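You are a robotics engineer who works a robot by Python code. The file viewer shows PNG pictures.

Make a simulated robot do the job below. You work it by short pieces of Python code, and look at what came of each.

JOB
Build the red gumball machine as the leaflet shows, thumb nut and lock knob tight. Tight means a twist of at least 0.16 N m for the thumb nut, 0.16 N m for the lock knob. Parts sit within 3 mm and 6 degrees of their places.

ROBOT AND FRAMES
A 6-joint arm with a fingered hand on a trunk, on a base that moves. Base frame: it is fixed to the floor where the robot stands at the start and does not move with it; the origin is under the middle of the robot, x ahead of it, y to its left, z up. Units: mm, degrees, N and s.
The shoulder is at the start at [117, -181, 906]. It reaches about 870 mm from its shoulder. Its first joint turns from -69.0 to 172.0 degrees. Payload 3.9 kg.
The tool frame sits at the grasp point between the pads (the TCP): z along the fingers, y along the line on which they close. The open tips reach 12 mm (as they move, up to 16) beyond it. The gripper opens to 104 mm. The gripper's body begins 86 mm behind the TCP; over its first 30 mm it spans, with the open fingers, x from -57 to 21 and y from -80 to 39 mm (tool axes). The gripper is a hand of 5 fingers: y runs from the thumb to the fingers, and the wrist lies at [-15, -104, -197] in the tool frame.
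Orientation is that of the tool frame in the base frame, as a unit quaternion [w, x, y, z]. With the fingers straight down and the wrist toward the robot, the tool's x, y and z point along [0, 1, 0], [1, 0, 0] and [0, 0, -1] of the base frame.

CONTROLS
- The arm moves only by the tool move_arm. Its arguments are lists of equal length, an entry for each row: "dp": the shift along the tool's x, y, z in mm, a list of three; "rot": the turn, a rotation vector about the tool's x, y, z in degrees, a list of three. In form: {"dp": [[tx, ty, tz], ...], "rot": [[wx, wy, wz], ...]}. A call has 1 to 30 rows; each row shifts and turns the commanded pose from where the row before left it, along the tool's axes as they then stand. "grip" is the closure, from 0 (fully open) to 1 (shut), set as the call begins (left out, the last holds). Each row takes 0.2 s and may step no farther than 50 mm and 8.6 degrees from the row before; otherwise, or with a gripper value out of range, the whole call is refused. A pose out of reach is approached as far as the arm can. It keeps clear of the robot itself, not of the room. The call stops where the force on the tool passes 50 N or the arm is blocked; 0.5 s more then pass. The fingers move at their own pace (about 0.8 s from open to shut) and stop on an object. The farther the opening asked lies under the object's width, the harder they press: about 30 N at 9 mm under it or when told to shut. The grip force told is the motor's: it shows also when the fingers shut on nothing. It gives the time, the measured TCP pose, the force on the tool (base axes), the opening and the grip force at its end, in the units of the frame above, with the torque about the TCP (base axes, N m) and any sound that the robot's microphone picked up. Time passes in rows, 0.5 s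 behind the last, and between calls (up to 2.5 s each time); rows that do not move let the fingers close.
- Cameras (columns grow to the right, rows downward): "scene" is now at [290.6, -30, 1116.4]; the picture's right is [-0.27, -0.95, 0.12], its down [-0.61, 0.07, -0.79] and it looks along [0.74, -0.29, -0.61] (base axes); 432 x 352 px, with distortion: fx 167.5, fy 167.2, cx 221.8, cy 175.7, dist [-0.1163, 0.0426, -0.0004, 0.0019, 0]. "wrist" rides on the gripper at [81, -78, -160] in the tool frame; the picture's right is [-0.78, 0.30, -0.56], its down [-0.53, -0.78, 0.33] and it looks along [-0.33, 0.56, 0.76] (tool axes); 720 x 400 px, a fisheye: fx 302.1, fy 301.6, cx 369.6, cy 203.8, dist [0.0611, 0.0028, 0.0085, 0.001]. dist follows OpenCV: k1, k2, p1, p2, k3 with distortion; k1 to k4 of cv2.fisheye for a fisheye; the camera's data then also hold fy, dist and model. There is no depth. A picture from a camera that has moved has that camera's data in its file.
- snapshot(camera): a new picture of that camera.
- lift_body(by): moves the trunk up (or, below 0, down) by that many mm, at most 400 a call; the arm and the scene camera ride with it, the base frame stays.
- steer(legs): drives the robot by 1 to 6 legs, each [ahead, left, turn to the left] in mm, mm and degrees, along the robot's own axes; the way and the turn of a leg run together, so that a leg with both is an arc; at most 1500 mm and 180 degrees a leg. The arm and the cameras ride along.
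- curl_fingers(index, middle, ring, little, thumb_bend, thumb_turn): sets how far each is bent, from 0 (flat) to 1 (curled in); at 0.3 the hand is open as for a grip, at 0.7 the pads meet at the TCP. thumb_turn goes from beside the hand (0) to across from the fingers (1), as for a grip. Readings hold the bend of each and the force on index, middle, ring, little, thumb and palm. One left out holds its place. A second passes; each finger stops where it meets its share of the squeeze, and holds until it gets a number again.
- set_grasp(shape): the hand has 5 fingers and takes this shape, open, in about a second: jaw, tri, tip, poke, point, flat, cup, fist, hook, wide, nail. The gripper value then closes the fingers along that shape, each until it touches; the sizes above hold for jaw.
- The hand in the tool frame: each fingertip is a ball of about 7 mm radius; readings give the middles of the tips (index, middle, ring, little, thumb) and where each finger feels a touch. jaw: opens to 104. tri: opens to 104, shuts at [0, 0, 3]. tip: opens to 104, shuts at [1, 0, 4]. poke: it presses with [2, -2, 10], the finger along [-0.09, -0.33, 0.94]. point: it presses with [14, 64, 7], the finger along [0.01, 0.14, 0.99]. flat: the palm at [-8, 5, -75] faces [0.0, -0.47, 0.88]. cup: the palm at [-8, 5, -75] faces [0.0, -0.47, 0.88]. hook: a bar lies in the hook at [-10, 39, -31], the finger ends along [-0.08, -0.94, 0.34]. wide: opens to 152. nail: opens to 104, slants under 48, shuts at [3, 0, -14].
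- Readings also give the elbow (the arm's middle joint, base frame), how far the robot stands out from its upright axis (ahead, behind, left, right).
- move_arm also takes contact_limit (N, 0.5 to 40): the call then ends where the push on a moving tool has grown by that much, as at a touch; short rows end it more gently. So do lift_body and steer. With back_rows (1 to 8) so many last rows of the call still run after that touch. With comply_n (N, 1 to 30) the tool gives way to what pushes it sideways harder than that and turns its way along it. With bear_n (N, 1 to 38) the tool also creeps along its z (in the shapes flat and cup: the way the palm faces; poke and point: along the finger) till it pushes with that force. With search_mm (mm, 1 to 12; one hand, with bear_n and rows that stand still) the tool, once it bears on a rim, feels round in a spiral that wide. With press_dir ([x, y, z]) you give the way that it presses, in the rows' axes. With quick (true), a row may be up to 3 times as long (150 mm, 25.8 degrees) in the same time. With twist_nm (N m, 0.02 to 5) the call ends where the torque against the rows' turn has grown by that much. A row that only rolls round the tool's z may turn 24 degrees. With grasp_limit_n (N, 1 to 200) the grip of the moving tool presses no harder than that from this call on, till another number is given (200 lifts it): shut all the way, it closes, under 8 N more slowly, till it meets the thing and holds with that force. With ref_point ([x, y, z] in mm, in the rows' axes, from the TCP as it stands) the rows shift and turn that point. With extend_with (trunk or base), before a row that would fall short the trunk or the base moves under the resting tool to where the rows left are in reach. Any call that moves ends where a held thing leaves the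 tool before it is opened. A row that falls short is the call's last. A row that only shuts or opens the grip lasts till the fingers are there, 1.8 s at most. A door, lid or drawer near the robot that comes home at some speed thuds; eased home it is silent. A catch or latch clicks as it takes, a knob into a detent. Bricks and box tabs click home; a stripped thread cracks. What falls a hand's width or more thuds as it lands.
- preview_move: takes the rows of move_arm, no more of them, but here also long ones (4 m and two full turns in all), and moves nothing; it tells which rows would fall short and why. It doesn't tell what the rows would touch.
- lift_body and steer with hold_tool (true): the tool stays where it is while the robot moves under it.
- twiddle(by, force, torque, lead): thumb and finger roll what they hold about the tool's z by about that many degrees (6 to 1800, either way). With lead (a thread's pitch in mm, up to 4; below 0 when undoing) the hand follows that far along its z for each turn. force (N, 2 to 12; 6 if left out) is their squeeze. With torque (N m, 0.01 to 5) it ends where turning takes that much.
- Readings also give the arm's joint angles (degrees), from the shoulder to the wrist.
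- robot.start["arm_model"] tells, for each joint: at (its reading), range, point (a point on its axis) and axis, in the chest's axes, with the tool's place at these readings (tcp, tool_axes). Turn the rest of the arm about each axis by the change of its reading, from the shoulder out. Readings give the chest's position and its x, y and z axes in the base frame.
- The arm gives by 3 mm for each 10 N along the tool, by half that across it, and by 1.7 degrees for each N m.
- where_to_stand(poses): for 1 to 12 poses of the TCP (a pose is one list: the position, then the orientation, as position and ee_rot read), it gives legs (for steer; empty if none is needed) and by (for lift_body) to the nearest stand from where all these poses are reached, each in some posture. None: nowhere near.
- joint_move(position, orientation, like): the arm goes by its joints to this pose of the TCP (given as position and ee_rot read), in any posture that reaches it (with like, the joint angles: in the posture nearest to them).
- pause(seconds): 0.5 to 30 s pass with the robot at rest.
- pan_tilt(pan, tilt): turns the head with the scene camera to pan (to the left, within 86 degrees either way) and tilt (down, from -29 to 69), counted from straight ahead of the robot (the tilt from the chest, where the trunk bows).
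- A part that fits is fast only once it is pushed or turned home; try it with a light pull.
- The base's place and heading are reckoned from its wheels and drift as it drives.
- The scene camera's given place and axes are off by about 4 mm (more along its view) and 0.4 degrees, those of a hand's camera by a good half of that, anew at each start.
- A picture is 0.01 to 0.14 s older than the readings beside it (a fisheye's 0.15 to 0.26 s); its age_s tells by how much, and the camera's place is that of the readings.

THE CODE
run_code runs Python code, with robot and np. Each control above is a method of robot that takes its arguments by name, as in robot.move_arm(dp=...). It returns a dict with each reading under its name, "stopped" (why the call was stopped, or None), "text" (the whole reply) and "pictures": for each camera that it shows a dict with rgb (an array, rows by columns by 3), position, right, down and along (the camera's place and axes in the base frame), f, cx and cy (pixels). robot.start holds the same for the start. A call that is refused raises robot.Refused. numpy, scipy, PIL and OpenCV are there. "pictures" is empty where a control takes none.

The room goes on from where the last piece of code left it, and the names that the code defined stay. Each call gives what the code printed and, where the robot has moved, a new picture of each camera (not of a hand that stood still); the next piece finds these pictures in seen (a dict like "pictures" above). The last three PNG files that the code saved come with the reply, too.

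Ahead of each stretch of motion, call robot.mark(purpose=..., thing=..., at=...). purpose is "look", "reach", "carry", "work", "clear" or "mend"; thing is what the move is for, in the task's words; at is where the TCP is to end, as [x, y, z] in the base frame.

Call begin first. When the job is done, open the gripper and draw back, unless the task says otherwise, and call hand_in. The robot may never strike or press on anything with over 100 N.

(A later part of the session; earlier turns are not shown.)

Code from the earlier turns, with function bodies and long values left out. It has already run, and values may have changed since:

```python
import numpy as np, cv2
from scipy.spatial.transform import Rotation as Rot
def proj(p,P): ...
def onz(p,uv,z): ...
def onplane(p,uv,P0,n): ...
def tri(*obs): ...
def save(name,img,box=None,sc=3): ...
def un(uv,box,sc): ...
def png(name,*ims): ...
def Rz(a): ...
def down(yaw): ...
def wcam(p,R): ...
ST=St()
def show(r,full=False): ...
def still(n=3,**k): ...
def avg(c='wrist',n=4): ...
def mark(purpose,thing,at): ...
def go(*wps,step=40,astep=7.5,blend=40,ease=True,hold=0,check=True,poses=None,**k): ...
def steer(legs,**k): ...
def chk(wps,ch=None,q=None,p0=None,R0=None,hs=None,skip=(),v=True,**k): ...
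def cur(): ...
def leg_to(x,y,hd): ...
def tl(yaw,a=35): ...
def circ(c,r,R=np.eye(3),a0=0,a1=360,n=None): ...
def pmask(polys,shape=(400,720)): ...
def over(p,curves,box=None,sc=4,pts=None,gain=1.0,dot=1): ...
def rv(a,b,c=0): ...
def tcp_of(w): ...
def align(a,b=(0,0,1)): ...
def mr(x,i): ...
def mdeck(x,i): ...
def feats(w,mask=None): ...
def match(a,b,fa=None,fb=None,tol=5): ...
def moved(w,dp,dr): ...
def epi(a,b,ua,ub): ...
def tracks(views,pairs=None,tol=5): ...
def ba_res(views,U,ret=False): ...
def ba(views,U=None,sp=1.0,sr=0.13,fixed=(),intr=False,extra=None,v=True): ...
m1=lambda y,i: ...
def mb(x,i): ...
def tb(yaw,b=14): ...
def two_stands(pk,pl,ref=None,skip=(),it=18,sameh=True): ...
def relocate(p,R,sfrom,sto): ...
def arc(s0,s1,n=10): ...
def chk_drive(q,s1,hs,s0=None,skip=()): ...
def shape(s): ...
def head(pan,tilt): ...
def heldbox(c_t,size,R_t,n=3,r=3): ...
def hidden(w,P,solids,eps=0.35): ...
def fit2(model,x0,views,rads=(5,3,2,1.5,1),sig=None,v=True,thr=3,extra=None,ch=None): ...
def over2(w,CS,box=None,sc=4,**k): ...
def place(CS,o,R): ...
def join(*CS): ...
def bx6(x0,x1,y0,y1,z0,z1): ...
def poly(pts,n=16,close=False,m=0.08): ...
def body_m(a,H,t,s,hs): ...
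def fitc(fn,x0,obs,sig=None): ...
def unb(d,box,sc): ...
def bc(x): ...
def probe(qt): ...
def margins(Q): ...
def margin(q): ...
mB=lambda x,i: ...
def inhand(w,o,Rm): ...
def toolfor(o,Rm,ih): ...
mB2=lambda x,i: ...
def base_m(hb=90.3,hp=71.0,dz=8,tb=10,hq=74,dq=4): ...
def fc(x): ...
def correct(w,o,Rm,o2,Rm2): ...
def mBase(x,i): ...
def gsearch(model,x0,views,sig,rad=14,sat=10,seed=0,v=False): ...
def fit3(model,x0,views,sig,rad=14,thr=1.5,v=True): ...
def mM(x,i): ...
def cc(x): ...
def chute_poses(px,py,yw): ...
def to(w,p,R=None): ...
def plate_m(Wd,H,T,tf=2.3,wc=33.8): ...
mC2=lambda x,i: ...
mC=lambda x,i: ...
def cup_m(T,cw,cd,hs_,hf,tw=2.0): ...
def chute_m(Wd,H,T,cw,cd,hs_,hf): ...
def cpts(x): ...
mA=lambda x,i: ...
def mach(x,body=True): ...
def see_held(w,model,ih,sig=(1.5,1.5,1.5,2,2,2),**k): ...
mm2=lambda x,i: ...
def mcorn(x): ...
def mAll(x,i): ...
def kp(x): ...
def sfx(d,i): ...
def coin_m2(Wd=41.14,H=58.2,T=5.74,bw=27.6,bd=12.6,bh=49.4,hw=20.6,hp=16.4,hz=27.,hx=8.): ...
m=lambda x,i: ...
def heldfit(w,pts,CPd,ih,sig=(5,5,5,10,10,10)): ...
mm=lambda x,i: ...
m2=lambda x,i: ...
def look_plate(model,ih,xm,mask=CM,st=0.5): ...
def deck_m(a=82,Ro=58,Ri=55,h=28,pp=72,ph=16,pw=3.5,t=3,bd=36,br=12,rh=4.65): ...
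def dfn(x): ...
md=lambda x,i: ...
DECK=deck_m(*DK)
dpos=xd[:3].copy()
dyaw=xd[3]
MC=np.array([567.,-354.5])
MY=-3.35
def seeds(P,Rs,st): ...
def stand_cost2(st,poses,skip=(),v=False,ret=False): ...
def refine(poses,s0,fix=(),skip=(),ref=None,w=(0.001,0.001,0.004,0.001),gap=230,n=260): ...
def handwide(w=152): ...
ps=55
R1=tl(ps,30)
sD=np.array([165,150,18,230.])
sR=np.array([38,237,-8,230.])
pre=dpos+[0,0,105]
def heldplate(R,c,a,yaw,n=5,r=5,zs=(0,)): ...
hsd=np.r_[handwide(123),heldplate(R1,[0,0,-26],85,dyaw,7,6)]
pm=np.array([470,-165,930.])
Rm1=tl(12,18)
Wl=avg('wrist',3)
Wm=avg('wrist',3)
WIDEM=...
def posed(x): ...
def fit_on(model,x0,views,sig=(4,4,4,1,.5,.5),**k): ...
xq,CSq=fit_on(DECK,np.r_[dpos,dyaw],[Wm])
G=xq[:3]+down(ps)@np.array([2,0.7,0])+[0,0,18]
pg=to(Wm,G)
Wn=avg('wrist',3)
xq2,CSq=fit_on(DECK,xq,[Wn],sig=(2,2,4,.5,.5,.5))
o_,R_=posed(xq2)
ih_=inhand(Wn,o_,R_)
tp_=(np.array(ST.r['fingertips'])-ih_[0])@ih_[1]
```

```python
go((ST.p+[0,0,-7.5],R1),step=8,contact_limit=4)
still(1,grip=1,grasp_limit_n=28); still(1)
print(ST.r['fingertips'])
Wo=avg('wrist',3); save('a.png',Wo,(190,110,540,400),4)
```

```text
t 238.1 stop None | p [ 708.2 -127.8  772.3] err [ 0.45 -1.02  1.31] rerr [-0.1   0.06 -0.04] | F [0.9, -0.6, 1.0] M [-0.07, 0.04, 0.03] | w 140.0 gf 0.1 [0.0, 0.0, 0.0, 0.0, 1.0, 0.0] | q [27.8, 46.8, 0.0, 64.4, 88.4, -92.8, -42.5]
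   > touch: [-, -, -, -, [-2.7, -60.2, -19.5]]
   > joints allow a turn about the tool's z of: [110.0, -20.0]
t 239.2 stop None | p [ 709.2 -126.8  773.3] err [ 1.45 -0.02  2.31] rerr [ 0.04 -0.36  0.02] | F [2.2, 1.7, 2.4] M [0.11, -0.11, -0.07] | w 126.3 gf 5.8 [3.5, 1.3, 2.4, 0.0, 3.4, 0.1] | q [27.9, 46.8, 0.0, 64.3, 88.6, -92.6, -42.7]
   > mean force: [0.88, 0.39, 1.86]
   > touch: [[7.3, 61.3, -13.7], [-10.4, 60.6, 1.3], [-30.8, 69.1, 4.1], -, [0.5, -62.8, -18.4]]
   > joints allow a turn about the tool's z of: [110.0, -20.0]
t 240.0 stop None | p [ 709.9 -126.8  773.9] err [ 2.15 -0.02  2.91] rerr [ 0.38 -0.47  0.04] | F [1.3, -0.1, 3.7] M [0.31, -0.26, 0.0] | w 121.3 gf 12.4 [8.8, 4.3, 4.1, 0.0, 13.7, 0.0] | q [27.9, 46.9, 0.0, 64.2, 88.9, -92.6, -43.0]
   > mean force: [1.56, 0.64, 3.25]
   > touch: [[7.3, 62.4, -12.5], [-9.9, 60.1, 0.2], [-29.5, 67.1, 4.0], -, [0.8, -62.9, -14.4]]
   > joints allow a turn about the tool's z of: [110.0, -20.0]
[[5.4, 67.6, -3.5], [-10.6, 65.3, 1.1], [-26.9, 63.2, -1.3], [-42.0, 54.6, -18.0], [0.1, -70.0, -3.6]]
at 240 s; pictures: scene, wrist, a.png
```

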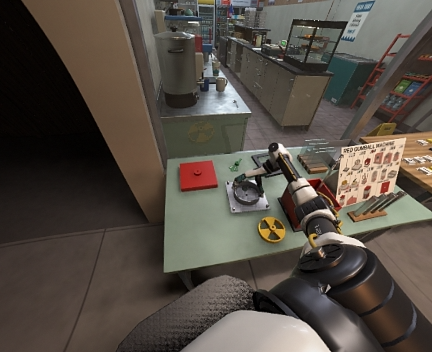

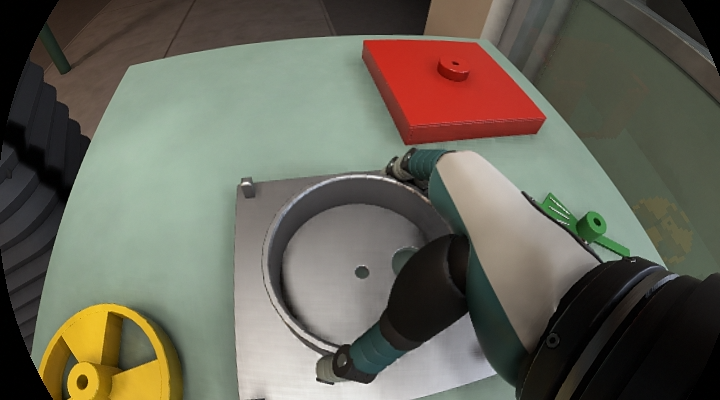

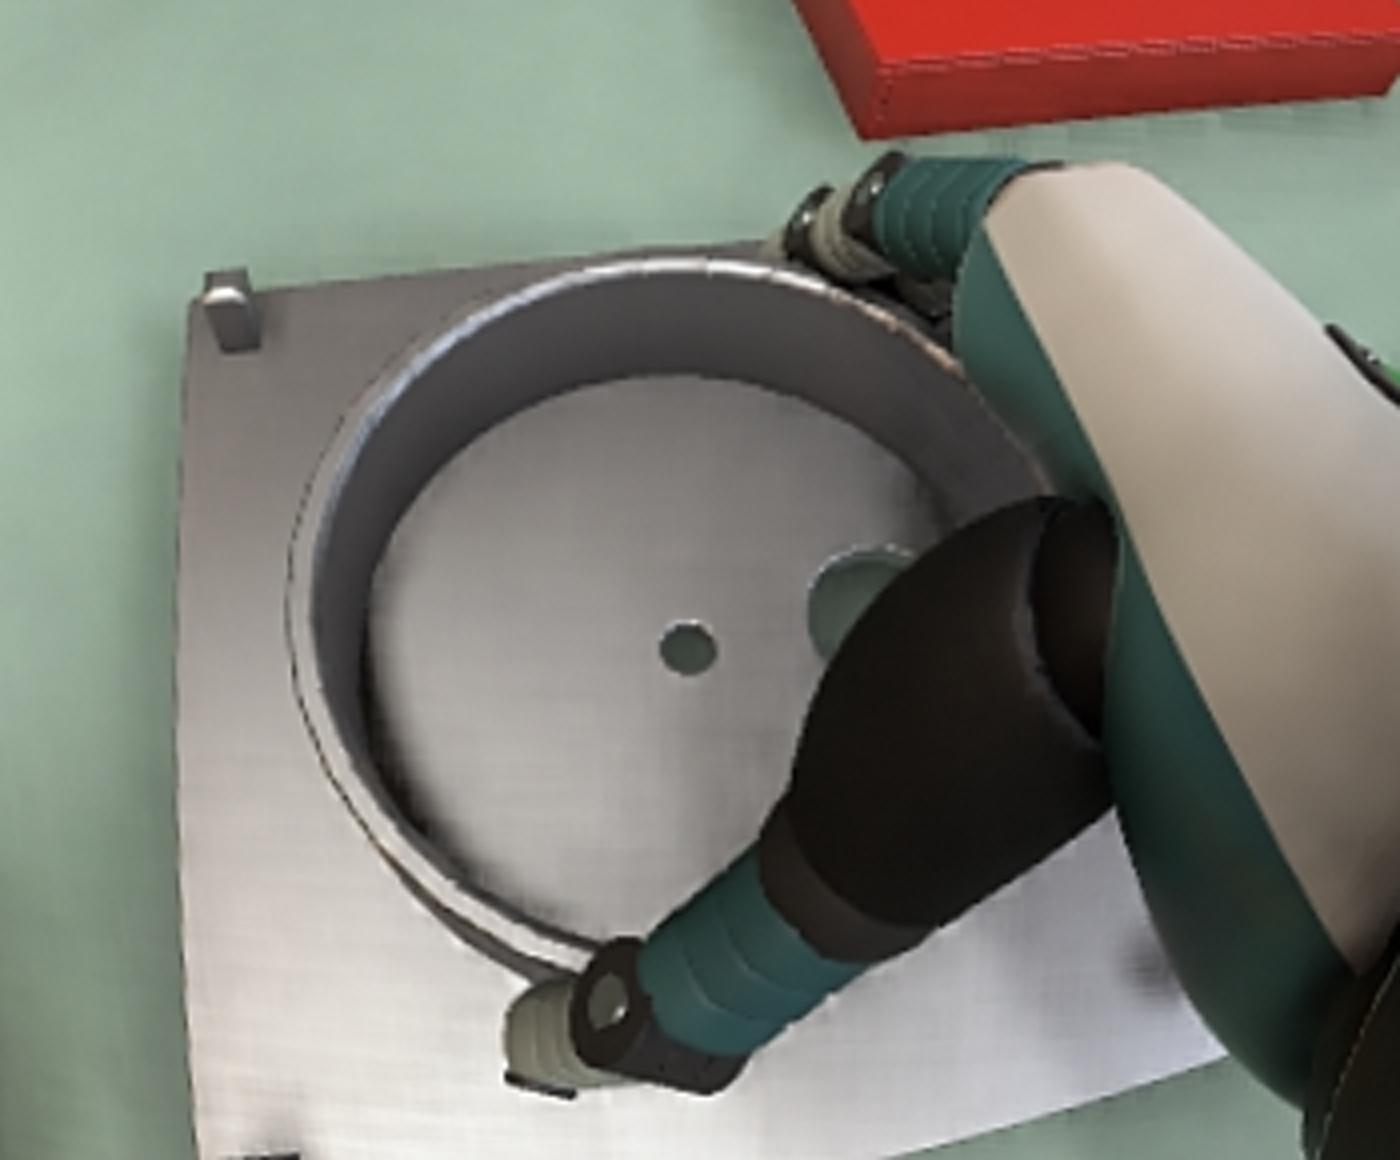

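```python
mark('carry','deck',ST.p+[0,0,22])
p0=ST.p.copy()
go(poses=[(p0+[0,0,z],R1) for z in(0,1.5,3,4,6,9,14,19,22,22,22)])
print(ST.r['fingertips'])
Wp=avg('wrist',3)
DM=pmask([[(314,362),(322,350),(348,336),(380,318),(392,278),(412,252),(445,232),(428,195),(425,190),(400,180),(382,172),(394,153),(412,146),(470,148),(530,195),(600,255),(720,280),(720,400),(510,400),(480,370),(465,322),(418,354),(372,386),(316,386)]]); Wp['mask']=DM
ihd=inhand(Wn,*posed(xq2)); ihd=(ihd[0]+R1.T@np.array([0,0,6.]),ihd[1])
o,Rr,CS=see_held(Wp,DECK,ihd,sig=(2,2,3,2,2,1.5)); ihd=inhand(Wp,o,Rr)
tp_=(np.array(ST.r['fingertips'])-ihd[0])@ihd[1]; print(np.c_[tp_,np.hypot(tp_[:,0],tp_[:,1])],'tcp',-ihd[0]@ihd[1])
png('a.png',over2(Wp,CS,(190,110,540,400),4))
```

```text
t 242.5 stop None | p [ 707.8 -126.8  791.9] err [ 0.05 -0.02 -1.09] rerr [-0.02 -0.08 -0.08] | F [0.7, 1.1, -4.6] M [0.0, -0.02, -0.03] | w 115.4 gf 28.5 [19.6, 9.1, 4.2, 0.0, 31.3, 0.1] | q [26.3, 49.2, 0.0, 68.9, 91.2, -92.7, -39.1]
   > mean force: [0.05, 0.28, -4.86]
   > touch: [[7.4, 61.1, -10.3], [-10.8, 58.7, 2.0], [-27.4, 59.0, 1.6], -, [2.5, -63.5, -14.9]]
   > joints allow a turn about the tool's z of: [100.0, -20.0]
[[6.8, 66.4, -1.8], [-11.6, 62.2, 2.4], [-26.4, 61.1, -1.0], [-42.8, 57.1, -18.3], [0.8, -69.9, -2.8]]
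x [-2.96 -0.26 -1.21 -0.79 -0.23 -0.94] 
 sd [0.13 0.14 0.24 0.19 0.19 0.07] n [138] mad [0.18]
held [ 706.49 -128.18  769.46] [ 0.2  -1.26 -7.64]
[[ 29.23  62.36  27.04  68.87]
 [ 39.29  52.21  14.02  65.34]
 [ 51.58  44.54   9.32  68.14]
 [ 70.18  30.5   15.76  76.52]
 [-28.43 -61.3   26.73  67.57]] tcp [ 3.02  1.08 22.93]
box (190, 110, 540, 400) sc 4
at 243 s; pictures: scene, wrist, a.png
```

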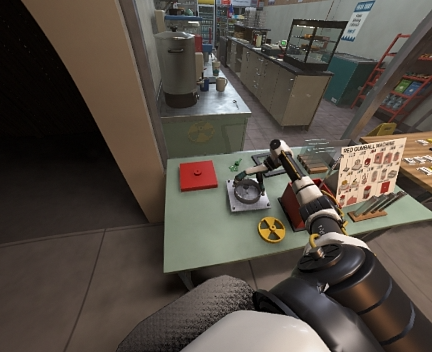

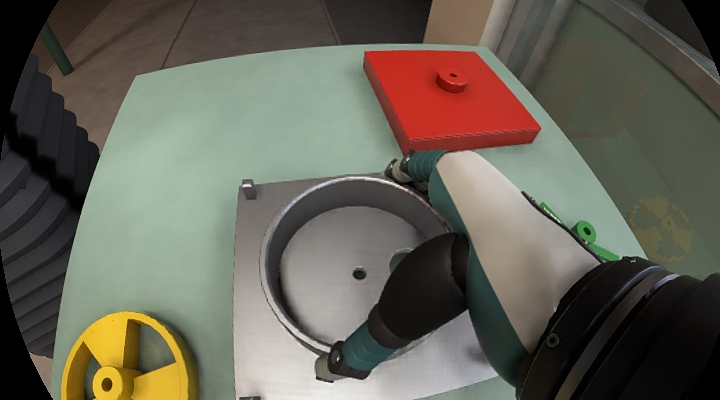

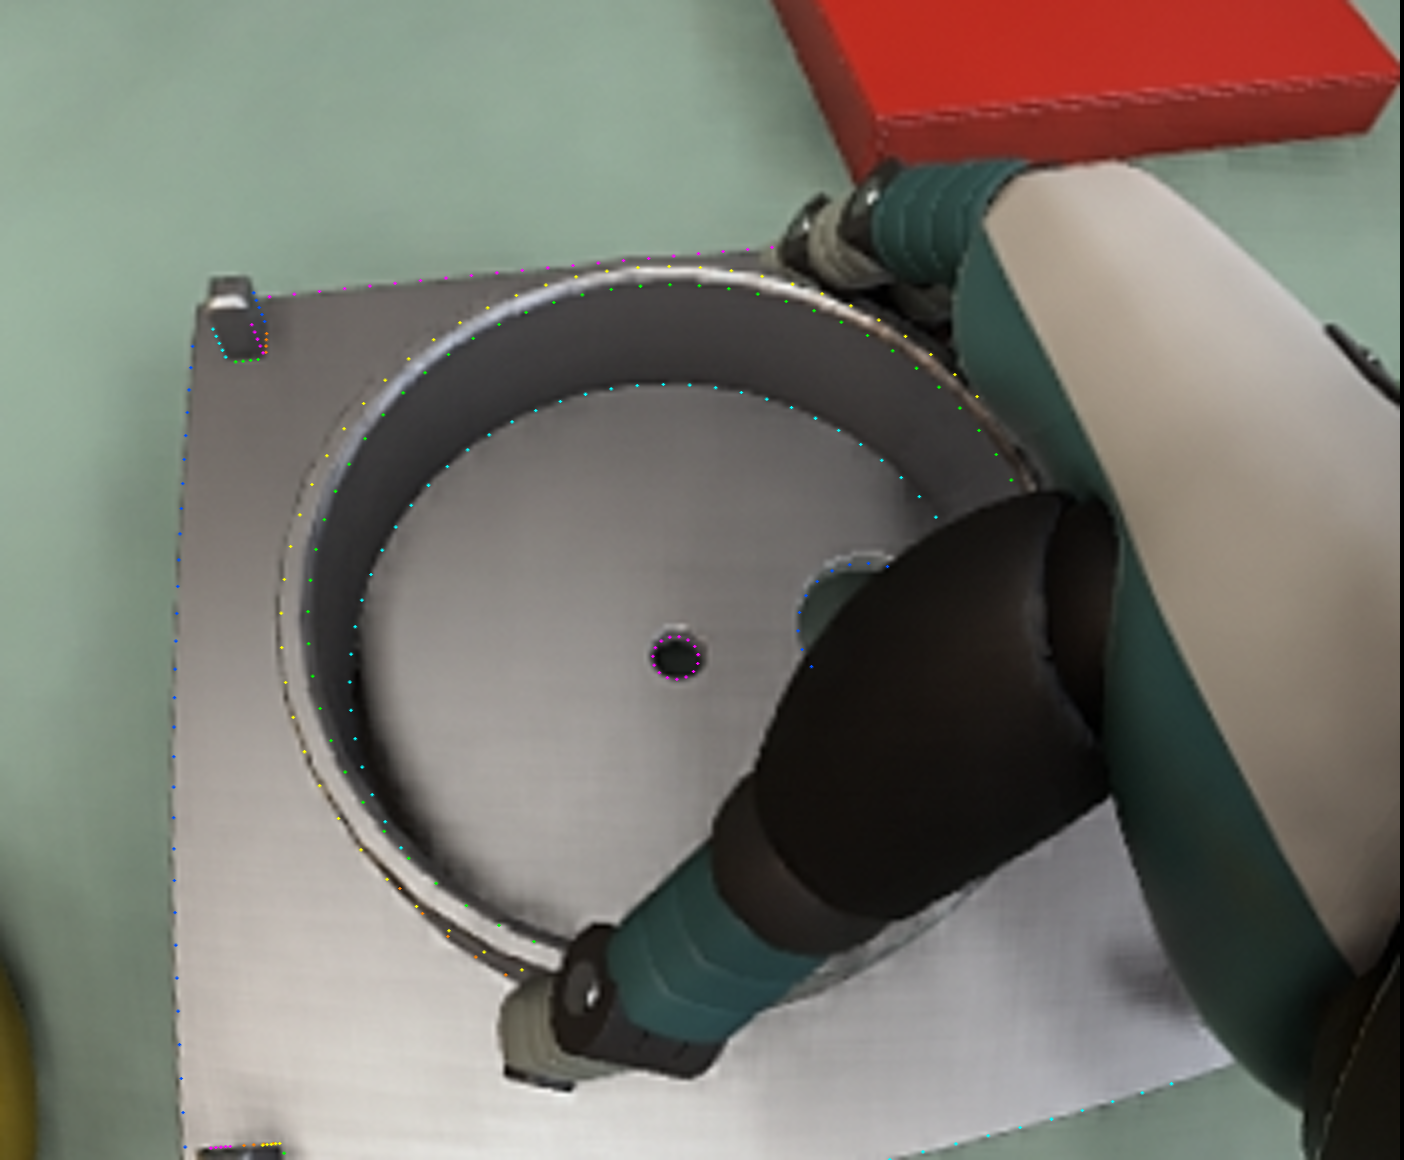

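```python
def held_report(model,ih,mask,sig=(1,1,1.5,1,1,1),v=False):
    w=avg('wrist',3); w['mask']=mask
    o,Rr,CS=see_held(w,model,ih,sig=sig,v=v); ih=inhand(w,o,Rr)
    tp_=(np.array(ST.r['fingertips'])-ih[0])@ih[1]; print('tip heights',tp_[:,2],'tcp',-ih[0]@ih[1])
    return w,o,Rr,CS,ih
show(robot.pause(seconds=3))
Wq,o,Rr,CS,ihd2=held_report(DECK,ihd,DM)
png('a.png',over2(Wq,CS,(190,110,540,400),3))
```

```text
t 245.5 stop None | p [ 707.8 -126.8  791.9] err [ 0.05 -0.02 -1.09] rerr [-0.02 -0.08 -0.08] | F [1.4, -0.1, -5.2] M [-0.01, -0.03, -0.02] | w 115.3 gf 27.7 [20.6, 9.9, 4.8, 0.1, 33.3, 0.0] | q [26.3, 49.2, 0.0, 68.9, 91.2, -92.7, -39.1]
   > mean force: [0.2, -0.29, -4.93]
   > touch: [[7.4, 59.5, -9.9], [-9.8, 58.6, 2.8], [-27.8, 59.0, 3.1], -, [1.6, -63.1, -15.9]]
held [ 705.92 -128.    769.85] [ 0.24 -0.94 -7.57]
tip heights [26.8  13.84  9.22 15.76 26.22] tcp [ 3.49  1.12 22.57]
box (190, 110, 540, 400) sc 3
at 246 s; pictures: scene, wrist, a.png
```

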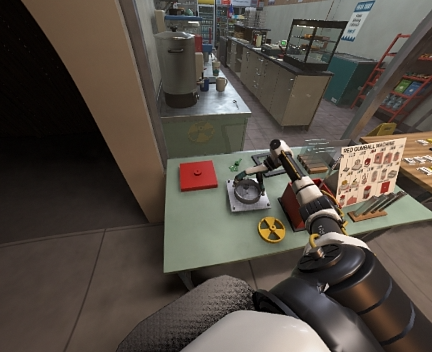

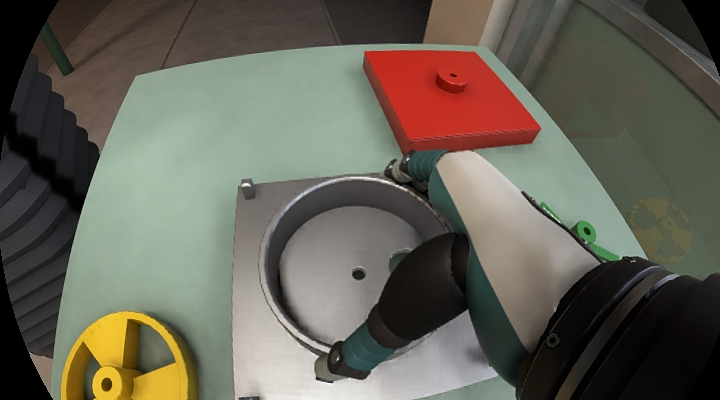

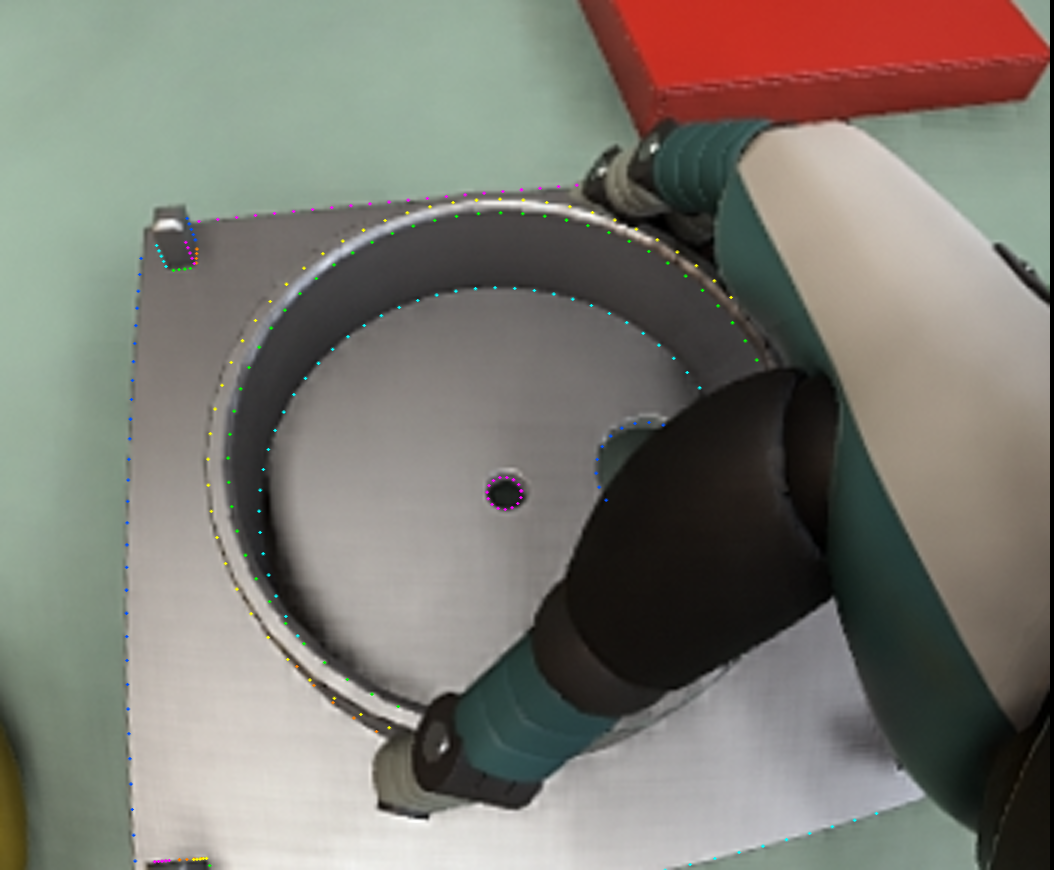

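```python
pu=np.array([775,-5,965.]); Ru=tl(30,30)
wps=[(ST.p+[0,0,45],R1),(pu,Ru)]
c=chk(wps,hs=hsd,skip=('deck','table')); chk_drive(c['q'],sR,hsd,skip=('deck',))
mark('carry','deck',np.r_[MC,1130])
go(*wps,step=32,astep=6,blend=30)
steer([leg_to(*sR[:3])])
Wr,o,Rr,CS,ihd2=held_report(DECK,ihd2,DM)
Sr=avg('scene',3); save('b.png',Sr,(120,60,380,260),4)
```

```text
err 0.0 sv 53 margin 22 dq 10 q [ 36.  45.  97.  76. -88.  13.] {'lid': (38, 61), 'wheel': (40, 39), 'body': (49, 71), 'rod': (50, 69)}
drive {'rod': (62, 0), 'body': (65, 55), 'lid': (155, 50), 'wheel': (160, 38)} basepen 0
t 248.2 stop None | p [775.4  -3.4 965. ] err [0.4 1.6 0. ] rerr [0.48 0.07 0.29] | F [-0.2, 0.0, -4.5] M [0.0, -0.03, -0.04] | w 115.3 gf 28.0 [20.0, 9.9, 4.5, 0.0, 32.9, 0.0] | q [35.4, 45.5, 0.0, 97.4, 76.9, -87.2, 12.5]
   > touch: [[7.1, 60.2, -8.8], [-9.9, 58.9, 2.8], [-28.3, 58.1, 1.6], -, [2.2, -62.9, -15.3]]
   > joints allow a turn about the tool's z of: [50.0, -60.0]
t 250.2 stop None | p [ 520.5 -164.1  966.3] err [0. 0. 0.] rerr [0. 0. 0.] | F [0.4, 0.7, -4.6] M [-0.04, -0.01, -0.02] | w 115.3 gf 28.1 [19.7, 10.0, 4.8, 0.1, 33.2, 0.0] | q [35.5, 45.5, 0.0, 97.7, 76.6, -87.4, 12.7]
   > touch: [[7.4, 61.1, -8.9], [-9.9, 58.6, 3.3], [-26.2, 58.2, 0.9], -, [0.6, -62.8, -15.0]]
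   base [36.9, 236.9, -7.9] chest [29.4, 236.1, 1178.2] out [620.0, 321.0, 297.0, 513.0]
held [ 519.73 -160.8   944.35] [ -0.99  -0.87 -57.23]
tip heights [26.21 14.2   8.64 15.62 24.37] tcp [ 2.66  0.63 21.73]
at 250 s; pictures: scene, wrist, b.png
```

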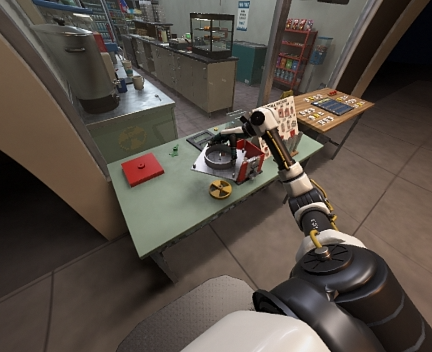

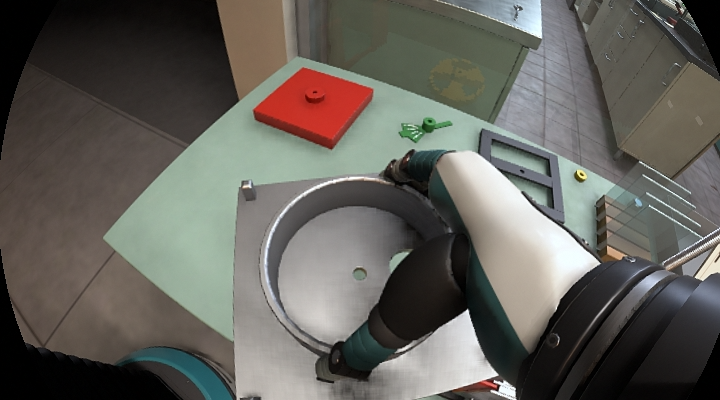

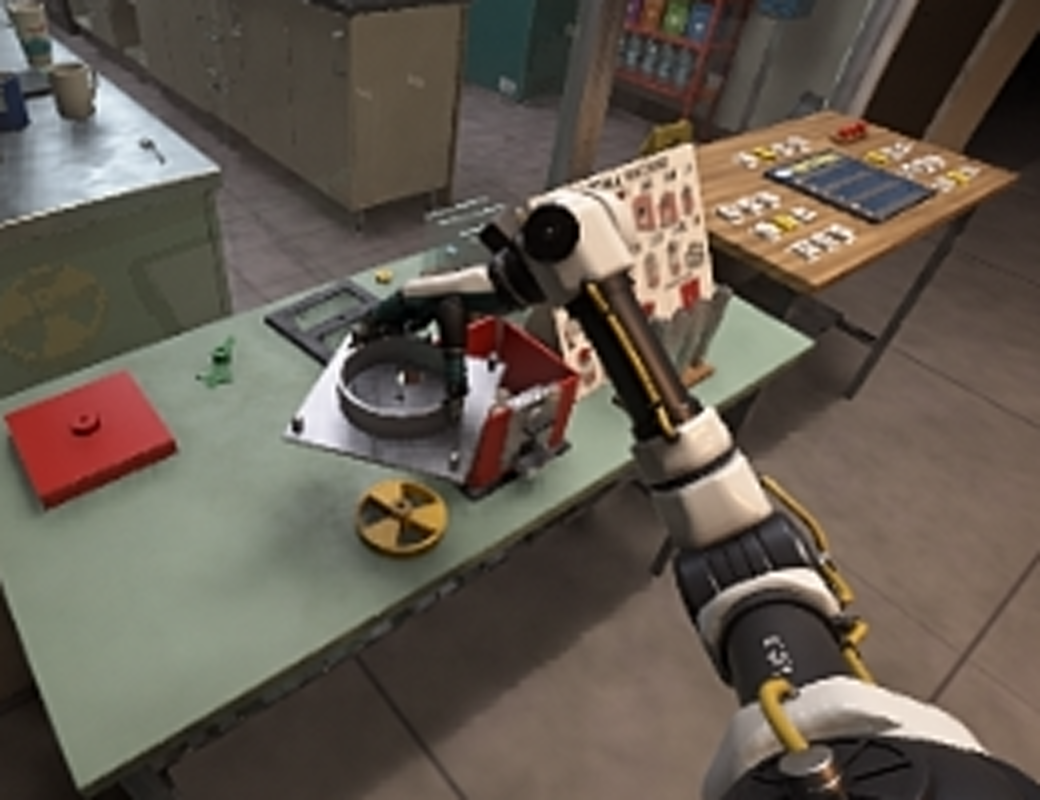

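```python
tipP=np.r_[MC,1081]
hsd=np.r_[handwide(120),np.c_[(np.array([[u,v,-8] for u in np.linspace(-85,85,7) for v in np.linspace(-85,85,7) if abs(u)==85 or abs(v)==85])@ihd2[1].T+ihd2[0]),np.full(24,5)]]
pT,RT=toolfor(np.r_[MC,1108],Rz(MY+180),ihd2); print(pT)
im=Wr['rgb'].copy()
for pw_,yw in[((560,-205,1130),-95),((530,-215,1130),-95),((520,-220,1130),-105),((540,-210,1130),-85)]:
    cam=wcam(np.array(pw_,float),tl(yw,30)); u=proj(cam,[tipP,tipP-[0,0,55],tipP-[0,0,200]]); print(pw_,yw,u.ravel().round())
    cv2.polylines(im,[u.astype(np.int32)],False,(255,0,0),2)
    chk([(np.array([570,-150,1060.]),tl(-42,30)),(np.array(pw_,float),tl(yw,30)),(pT,RT)],hs=hsd,skip=('deck',))
png('a.png',im)
```

```text
[ 564.3  -354.98 1129.73]
(560, -205, 1130) -95 [386. 149. 379. 181. 368. 237.]
err 0.0 sv 65 margin 1 dq 10 q [  72.   18.   64.  -36. -104.   91.] {'rod': (15, 52), 'body': (64, 55), 'leaflet': (121, 44), 'wheel': (158, 50)}
(530, -215, 1130) -95 [356. 149. 353. 182. 348. 238.]
err 12.7 sv 65 margin 0 dq 12 q [  72.   18.   64.  -36. -104.   91.] {'rod': (16, 50), 'body': (64, 55), 'leaflet': (121, 44), 'wheel': (158, 50)}
(520, -220, 1130) -105 [321. 153. 323. 185. 326. 241.]
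err 16.8 sv 65 margin 0 dq 11 q [  72.   18.   64.  -36. -104.   91.] {'rod': (19, 48), 'body': (64, 55), 'leaflet': (121, 44), 'wheel': (158, 50)}
(540, -210, 1130) -85 [390. 152. 383. 183. 371. 239.]
err 8.7 sv 65 margin 0 dq 10 q [  72.   18.   64.  -36. -104.   91.] {'rod': (14, 50), 'body': (64, 55), 'leaflet': (121, 44), 'wheel': (158, 50)}
at 250 s; pictures: a.png
```

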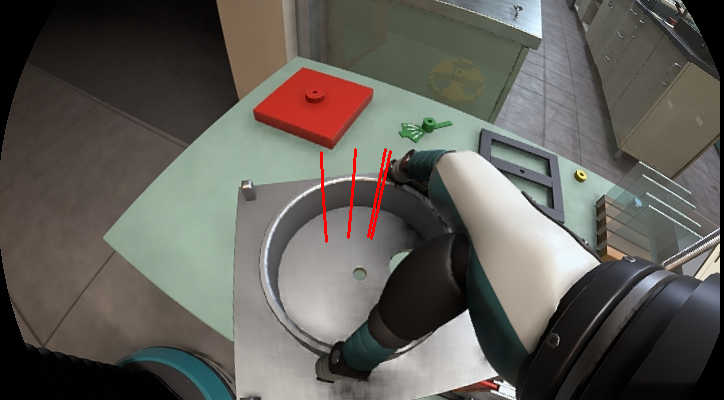

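```python
wps=[(np.array([575,-150,1060.]),tl(-42,30)),(np.array([585,-175,1125.]),tl(-85,30)),(np.array([580,-210,1130.]),tl(-108,30))]
c=chk(wps,hs=hsd,skip=('deck',)); chk([(pT,RT)],q=c['q'],p0=wps[-1][0],R0=wps[-1][1],hs=hsd,skip=('deck',)); print(proj(wcam(*wps[-1]),tipP))
if c['err']<0.5 and c['cl']>20:
    go(*wps,step=30,astep=6,blend=30)
    Ws,o,Rr,CS,ihd2=held_report(DECK,ihd2,DM)
    Ss=avg('scene',4); save('b.png',Ss,(160,30,340,200),6); save('a.png',Ws,(250,80,490,260),5)
```

```text
err 0.0 sv 66 margin 3 dq 10 q [  66.    3.   82.  -43. -112.   80.] {'rod': (51, 52), 'body': (64, 55), 'wheel': (158, 50), 'table': (189, 44)}
err 0.0 sv 87 margin 3 dq 5 q [  72.   18.   64.  -36. -104.   91.] {'rod': (14, 52), 'leaflet': (121, 44), 'body': (223, 46), 'posts': (248, 61)}
[[372.6 150.1]]
t 254.7 stop None | p [ 581.8 -210.7 1129.7] err [ 1.8 -0.7 -0.3] rerr [ 0.   -0.3   0.02] | F [-0.5, -0.1, -4.6] M [0.01, 0.03, 0.03] | w 115.1 gf 28.2 [19.0, 8.7, 5.2, 0.1, 32.5, 0.1] | q [66.0, 3.1, 0.0, 81.8, -42.8, -111.8, 80.4]
   > touch: [[6.7, 61.2, -7.9], [-11.1, 57.2, 3.3], [-26.9, 56.4, 0.4], -, [1.0, -62.3, -15.1]]
   > joints allow a turn about the tool's z of: [0.0, -180.0]
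held [ 583.62 -208.3  1108.49] [  -2.06   -1.97 -170.11]
tip heights [24.84 12.43  6.42 12.69 22.24] tcp [ 2.83  0.45 19.95]
at 255 s; pictures: scene, wrist, b.png, a.png
```

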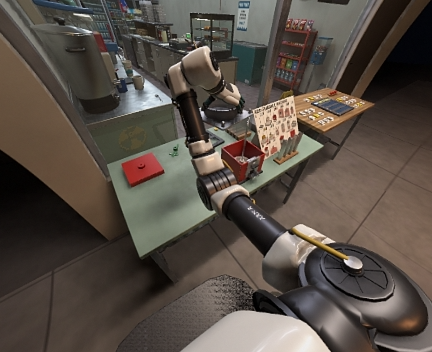

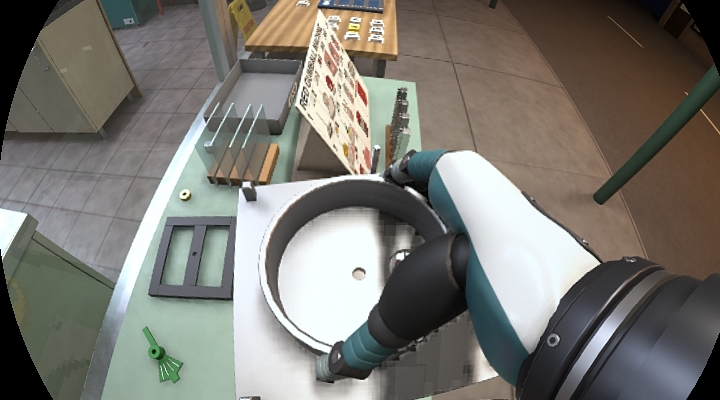

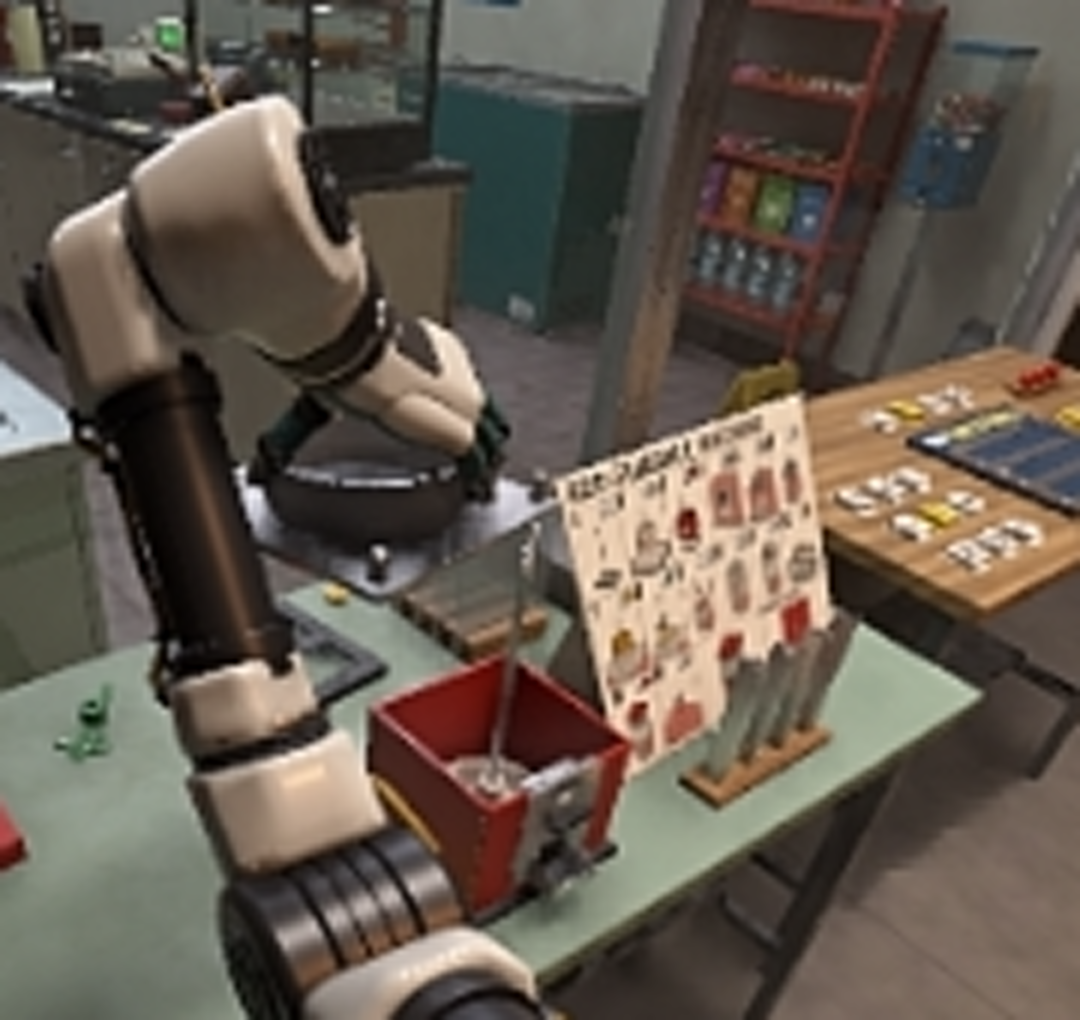

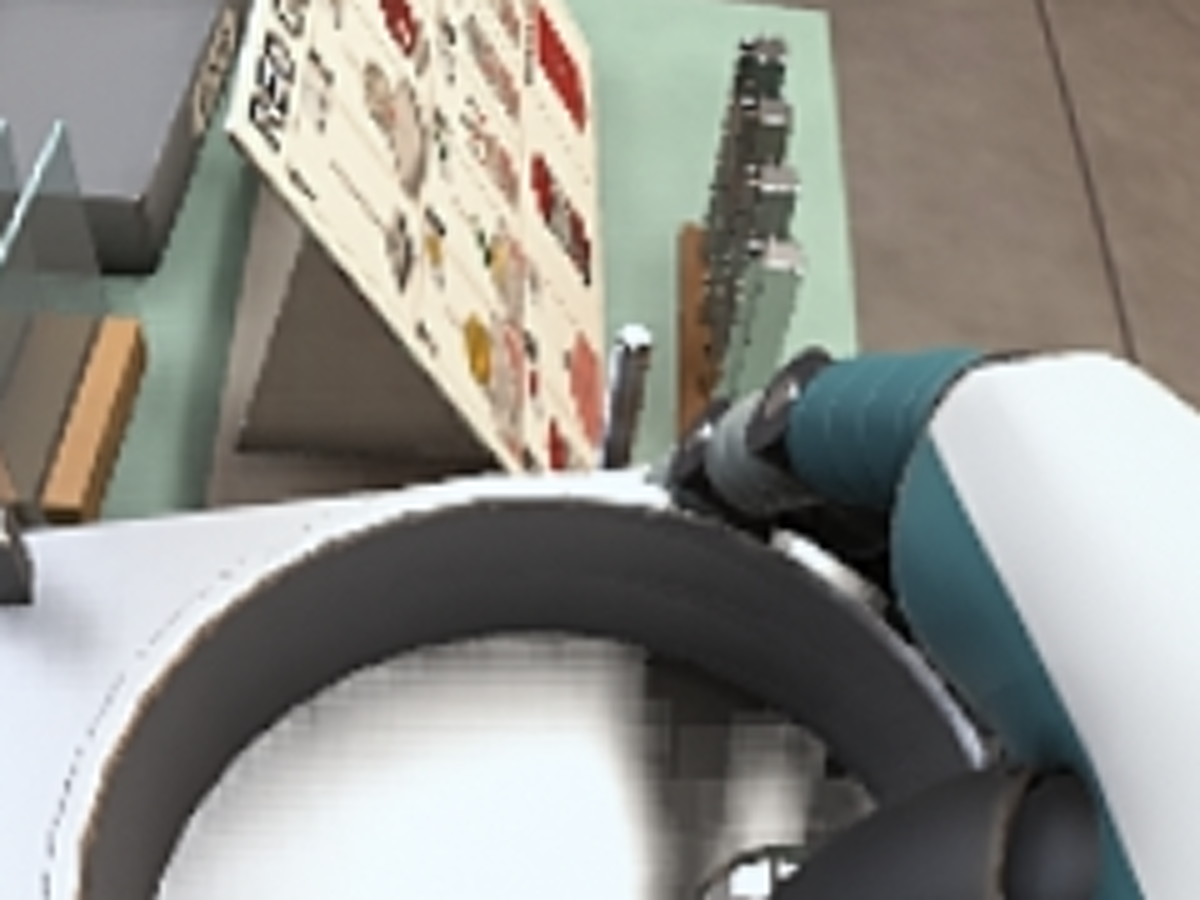

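```python
uw=un((632,337),(250,80),5); us=un((535,524),(160,30),6)
print(tri((Ws,uw),(Ss,us)), onplane(Ws,uw,[0,MC[1],0],[0,1,0]), onz(Ws,uw,1081), proj(Ss,tipP),us)
png('a.png',over2(Ws,CS,(190,110,540,400),4))
# scene fit of the machine
xs=fit3(lambda x,i:mach(x),[MC[0],MC[1],752,MY],[Ss],sig=[3,3,3,.5],rad=6)
```

```text
(array([ 566.75, -362.66, 1061.51]), [10.5, 10.5]) [ 565.83 -354.5  1084.02] [ 565.43 -357.5  1081.  ] [[249.97 111.39]] [248.75 116.92]
box (190, 110, 540, 400) sc 4
x [ 574.44 -356.78  748.     -3.48] 
 sd [1.98 2.59 2.69 0.34] n [262] mad [0.24]
at 255 s; pictures: a.png
```

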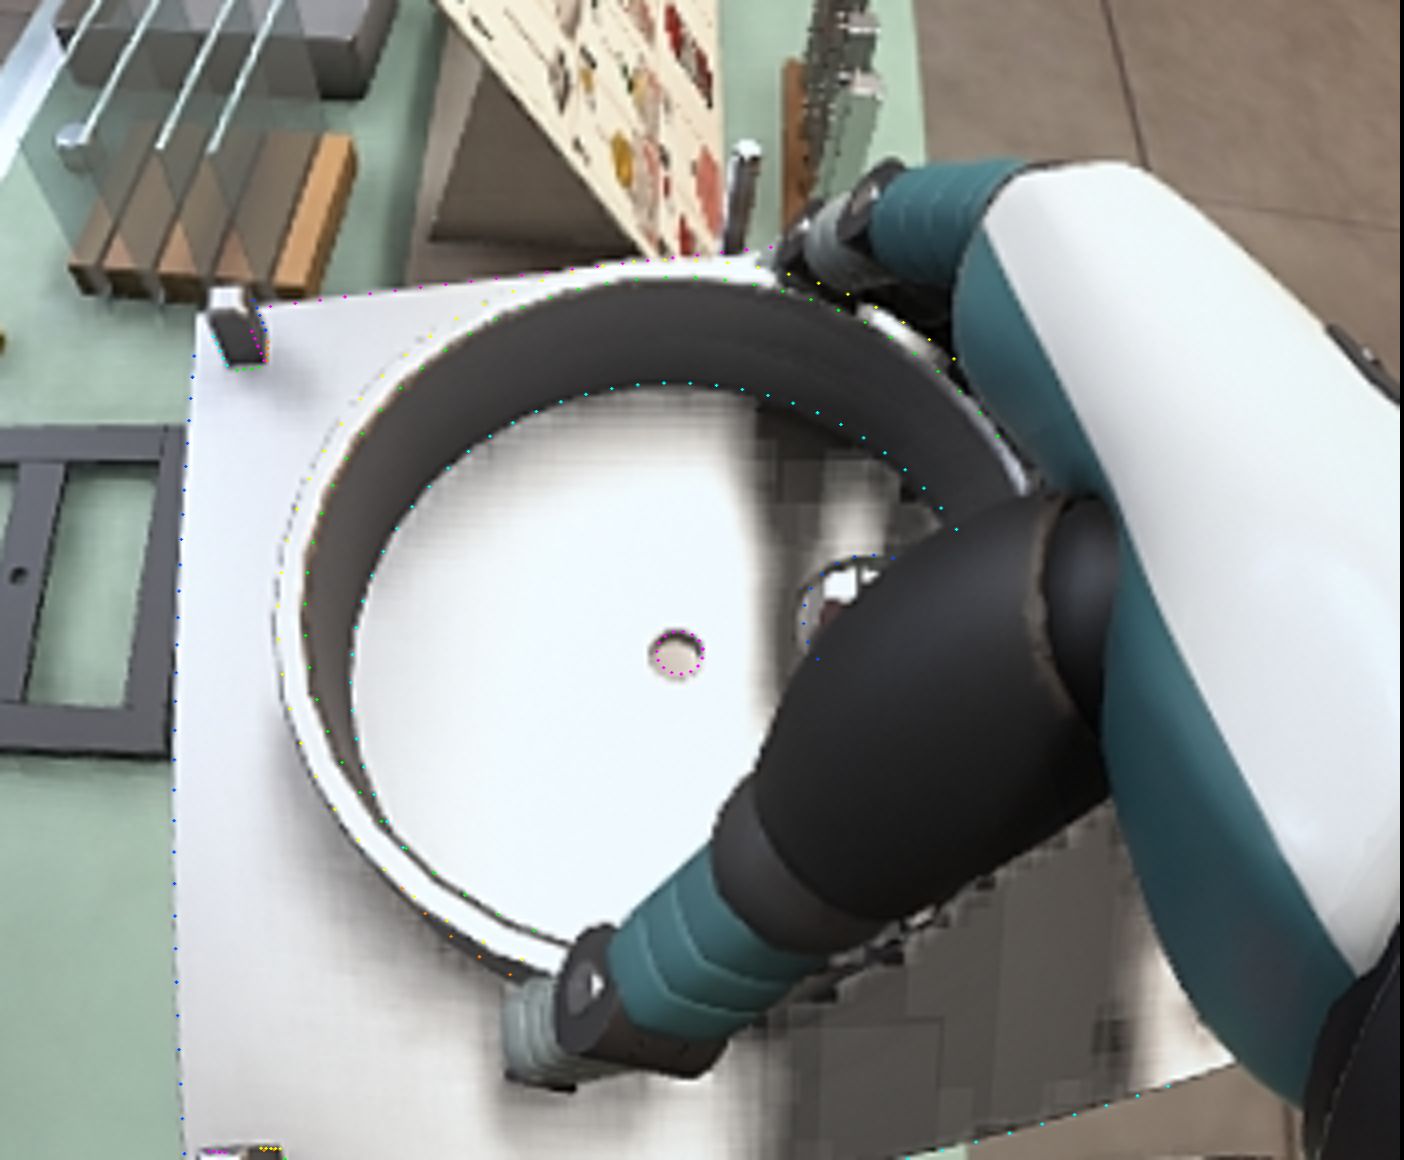

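```python
tipP=np.array([565.7,-355.5,1083.])
Ravg=Rot.from_matrix([ihd[1],ihd2[1],ihd2[1]]).mean().as_matrix(); ihd3=(ihd2[0]*0.6+0.4*ihd[0],Ravg)
pT,RT=toolfor(np.r_[tipP[:2],1106],Rz(MY+180),ihd3)
cam=wcam(pT,RT); d=np.r_[tipP[:2],1106]-cam['position']; off=d[:2]/-d[2]*23; print(off)
p1=pT-np.r_[off,0]
pw_,Rw_=tcp_of(Ws); print(pw_-ST.p)
go((p1,RT),step=28,contact_limit=None) if False else go((p1,RT),step=25,astep=5)
Wt,o,Rr,CS,ihd4=held_report(DECK,ihd3,DM)
u=proj(Wt,tipP)[0]; print(u)
png('a.png',over(Wt,[circ(tipP,3.8)],(330,245,390,300),14),over2(Wt,CS,(210,150,510,400),3))
```

```text
[-2.64 -8.76]
[ 1.72  0.18 -1.5 ]
t 256.7 stop None | p [ 567.6 -347.1 1125.5] err [ 2.24  0.08 -1.64] rerr [-0.01 -0.   -0.16] | F [0.4, 0.2, -4.1] M [0.02, 0.02, -0.02] | w 115.0 gf 27.7 [19.0, 8.8, 5.2, 0.0, 32.3, 0.0] | q [70.2, 17.4, 0.0, 66.2, -35.8, -104.4, 91.8]
   > touch: [[6.5, 60.5, -5.8], [-10.4, 57.7, 3.0], [-27.0, 55.2, 0.4], -, [1.3, -62.6, -15.9]]
   > joints allow a turn about the tool's z of: [60.0, -210.0]
held [ 569.84 -348.72 1105.14] [ -0.98  -0.87 176.92]
tip heights [25.16 12.59  6.41 12.38 22.54] tcp [ 3.22  0.19 20.25]
[361.74 274.3 ]
box (330, 245, 390, 300) sc 14
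box (210, 150, 510, 400) sc 3
at 257 s; pictures: scene, wrist, a.png
```

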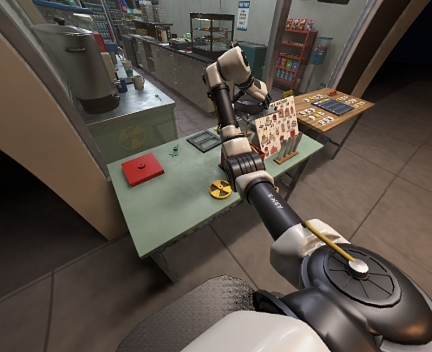

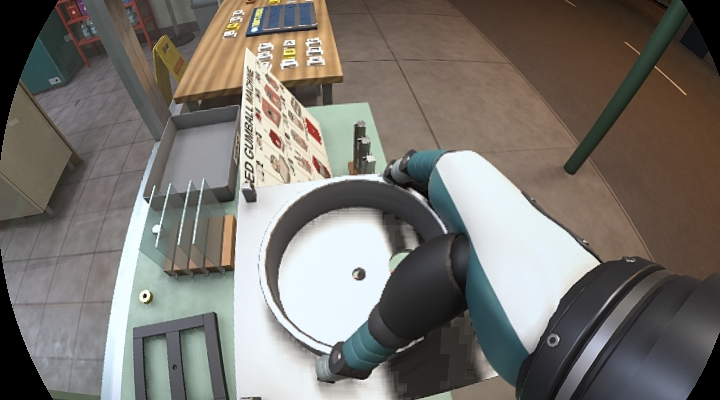

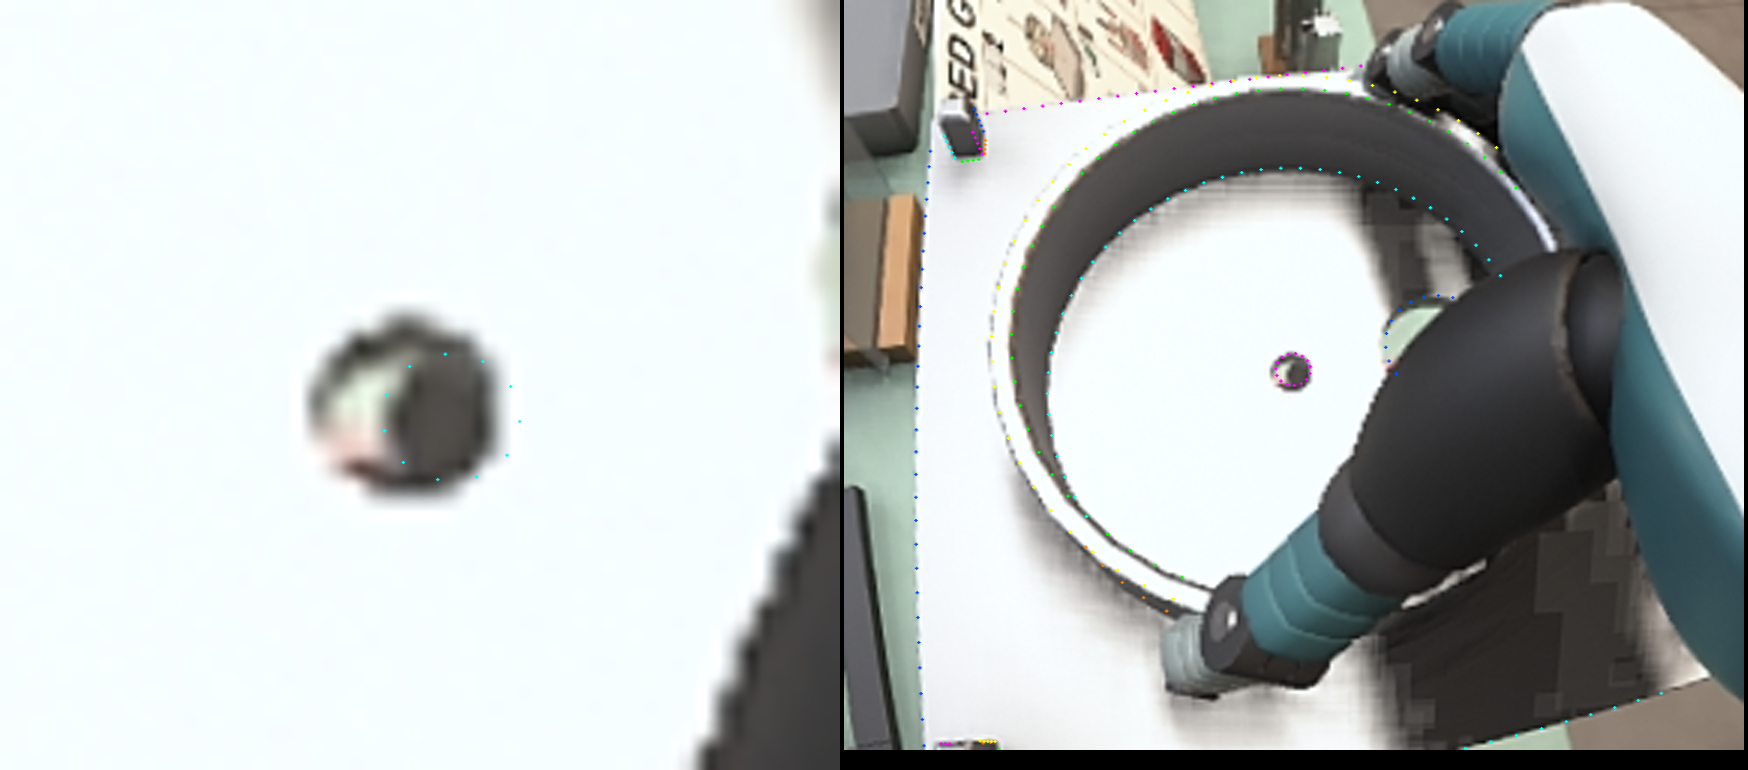

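```python
hole=onz(Wt,un((405,407),(330,245),14),o[2]); print(hole,o)
tipq=onz(Wt,un((455,415),(330,245),14),1083); print(tipq)
Rl=align(Rr[:,2])
d=np.r_[tipq[:2]-hole[:2],-13]
pn=ST.p+d+(np.eye(3)-Rl)@(hole-tcp_of(Wt)[0]); Rn=Rl@ST.R
mark('carry','deck',pn+[0,0,-215])
go((pn,Rn),step=6,contact_limit=2.5,hold=1)
Wu,o,Rr,CS,ihd5=held_report(DECK,ihd4,DM)
png('a.png',over(Wu,[circ(tipq,3.8)],(335,250,385,295),16))
```

```text
[ 570.5  -348.15 1105.14] [ 569.84 -348.72 1105.14]
[ 565.45 -355.55 1083.  ]
t 257.8 stop None | p [ 561.8 -354.7 1113.1] err [ 1.77 -0.49 -1.  ] rerr [ 0.46 -0.01  0.11] | F [-0.4, 0.8, -4.7] M [0.02, 0.02, 0.0] | w 114.7 gf 28.4 [19.7, 9.0, 5.0, 0.0, 32.8, 0.1] | q [67.1, 18.5, 0.0, 68.9, -34.5, -103.7, 92.7]
   > touch: [[6.6, 61.1, -6.9], [-11.0, 58.0, 3.6], [-27.2, 55.6, 0.6], -, [2.0, -62.8, -13.2]]
   > joints allow a turn about the tool's z of: [60.0, -220.0]
held [ 565.55 -353.92 1091.94] [ -0.18   0.61 176.47]
tip heights [25.44 13.55  5.48 13.27 22.54] tcp [ 3.22  0.01 20.44]
box (335, 250, 385, 295) sc 16
at 258 s; pictures: scene, wrist, a.png
```

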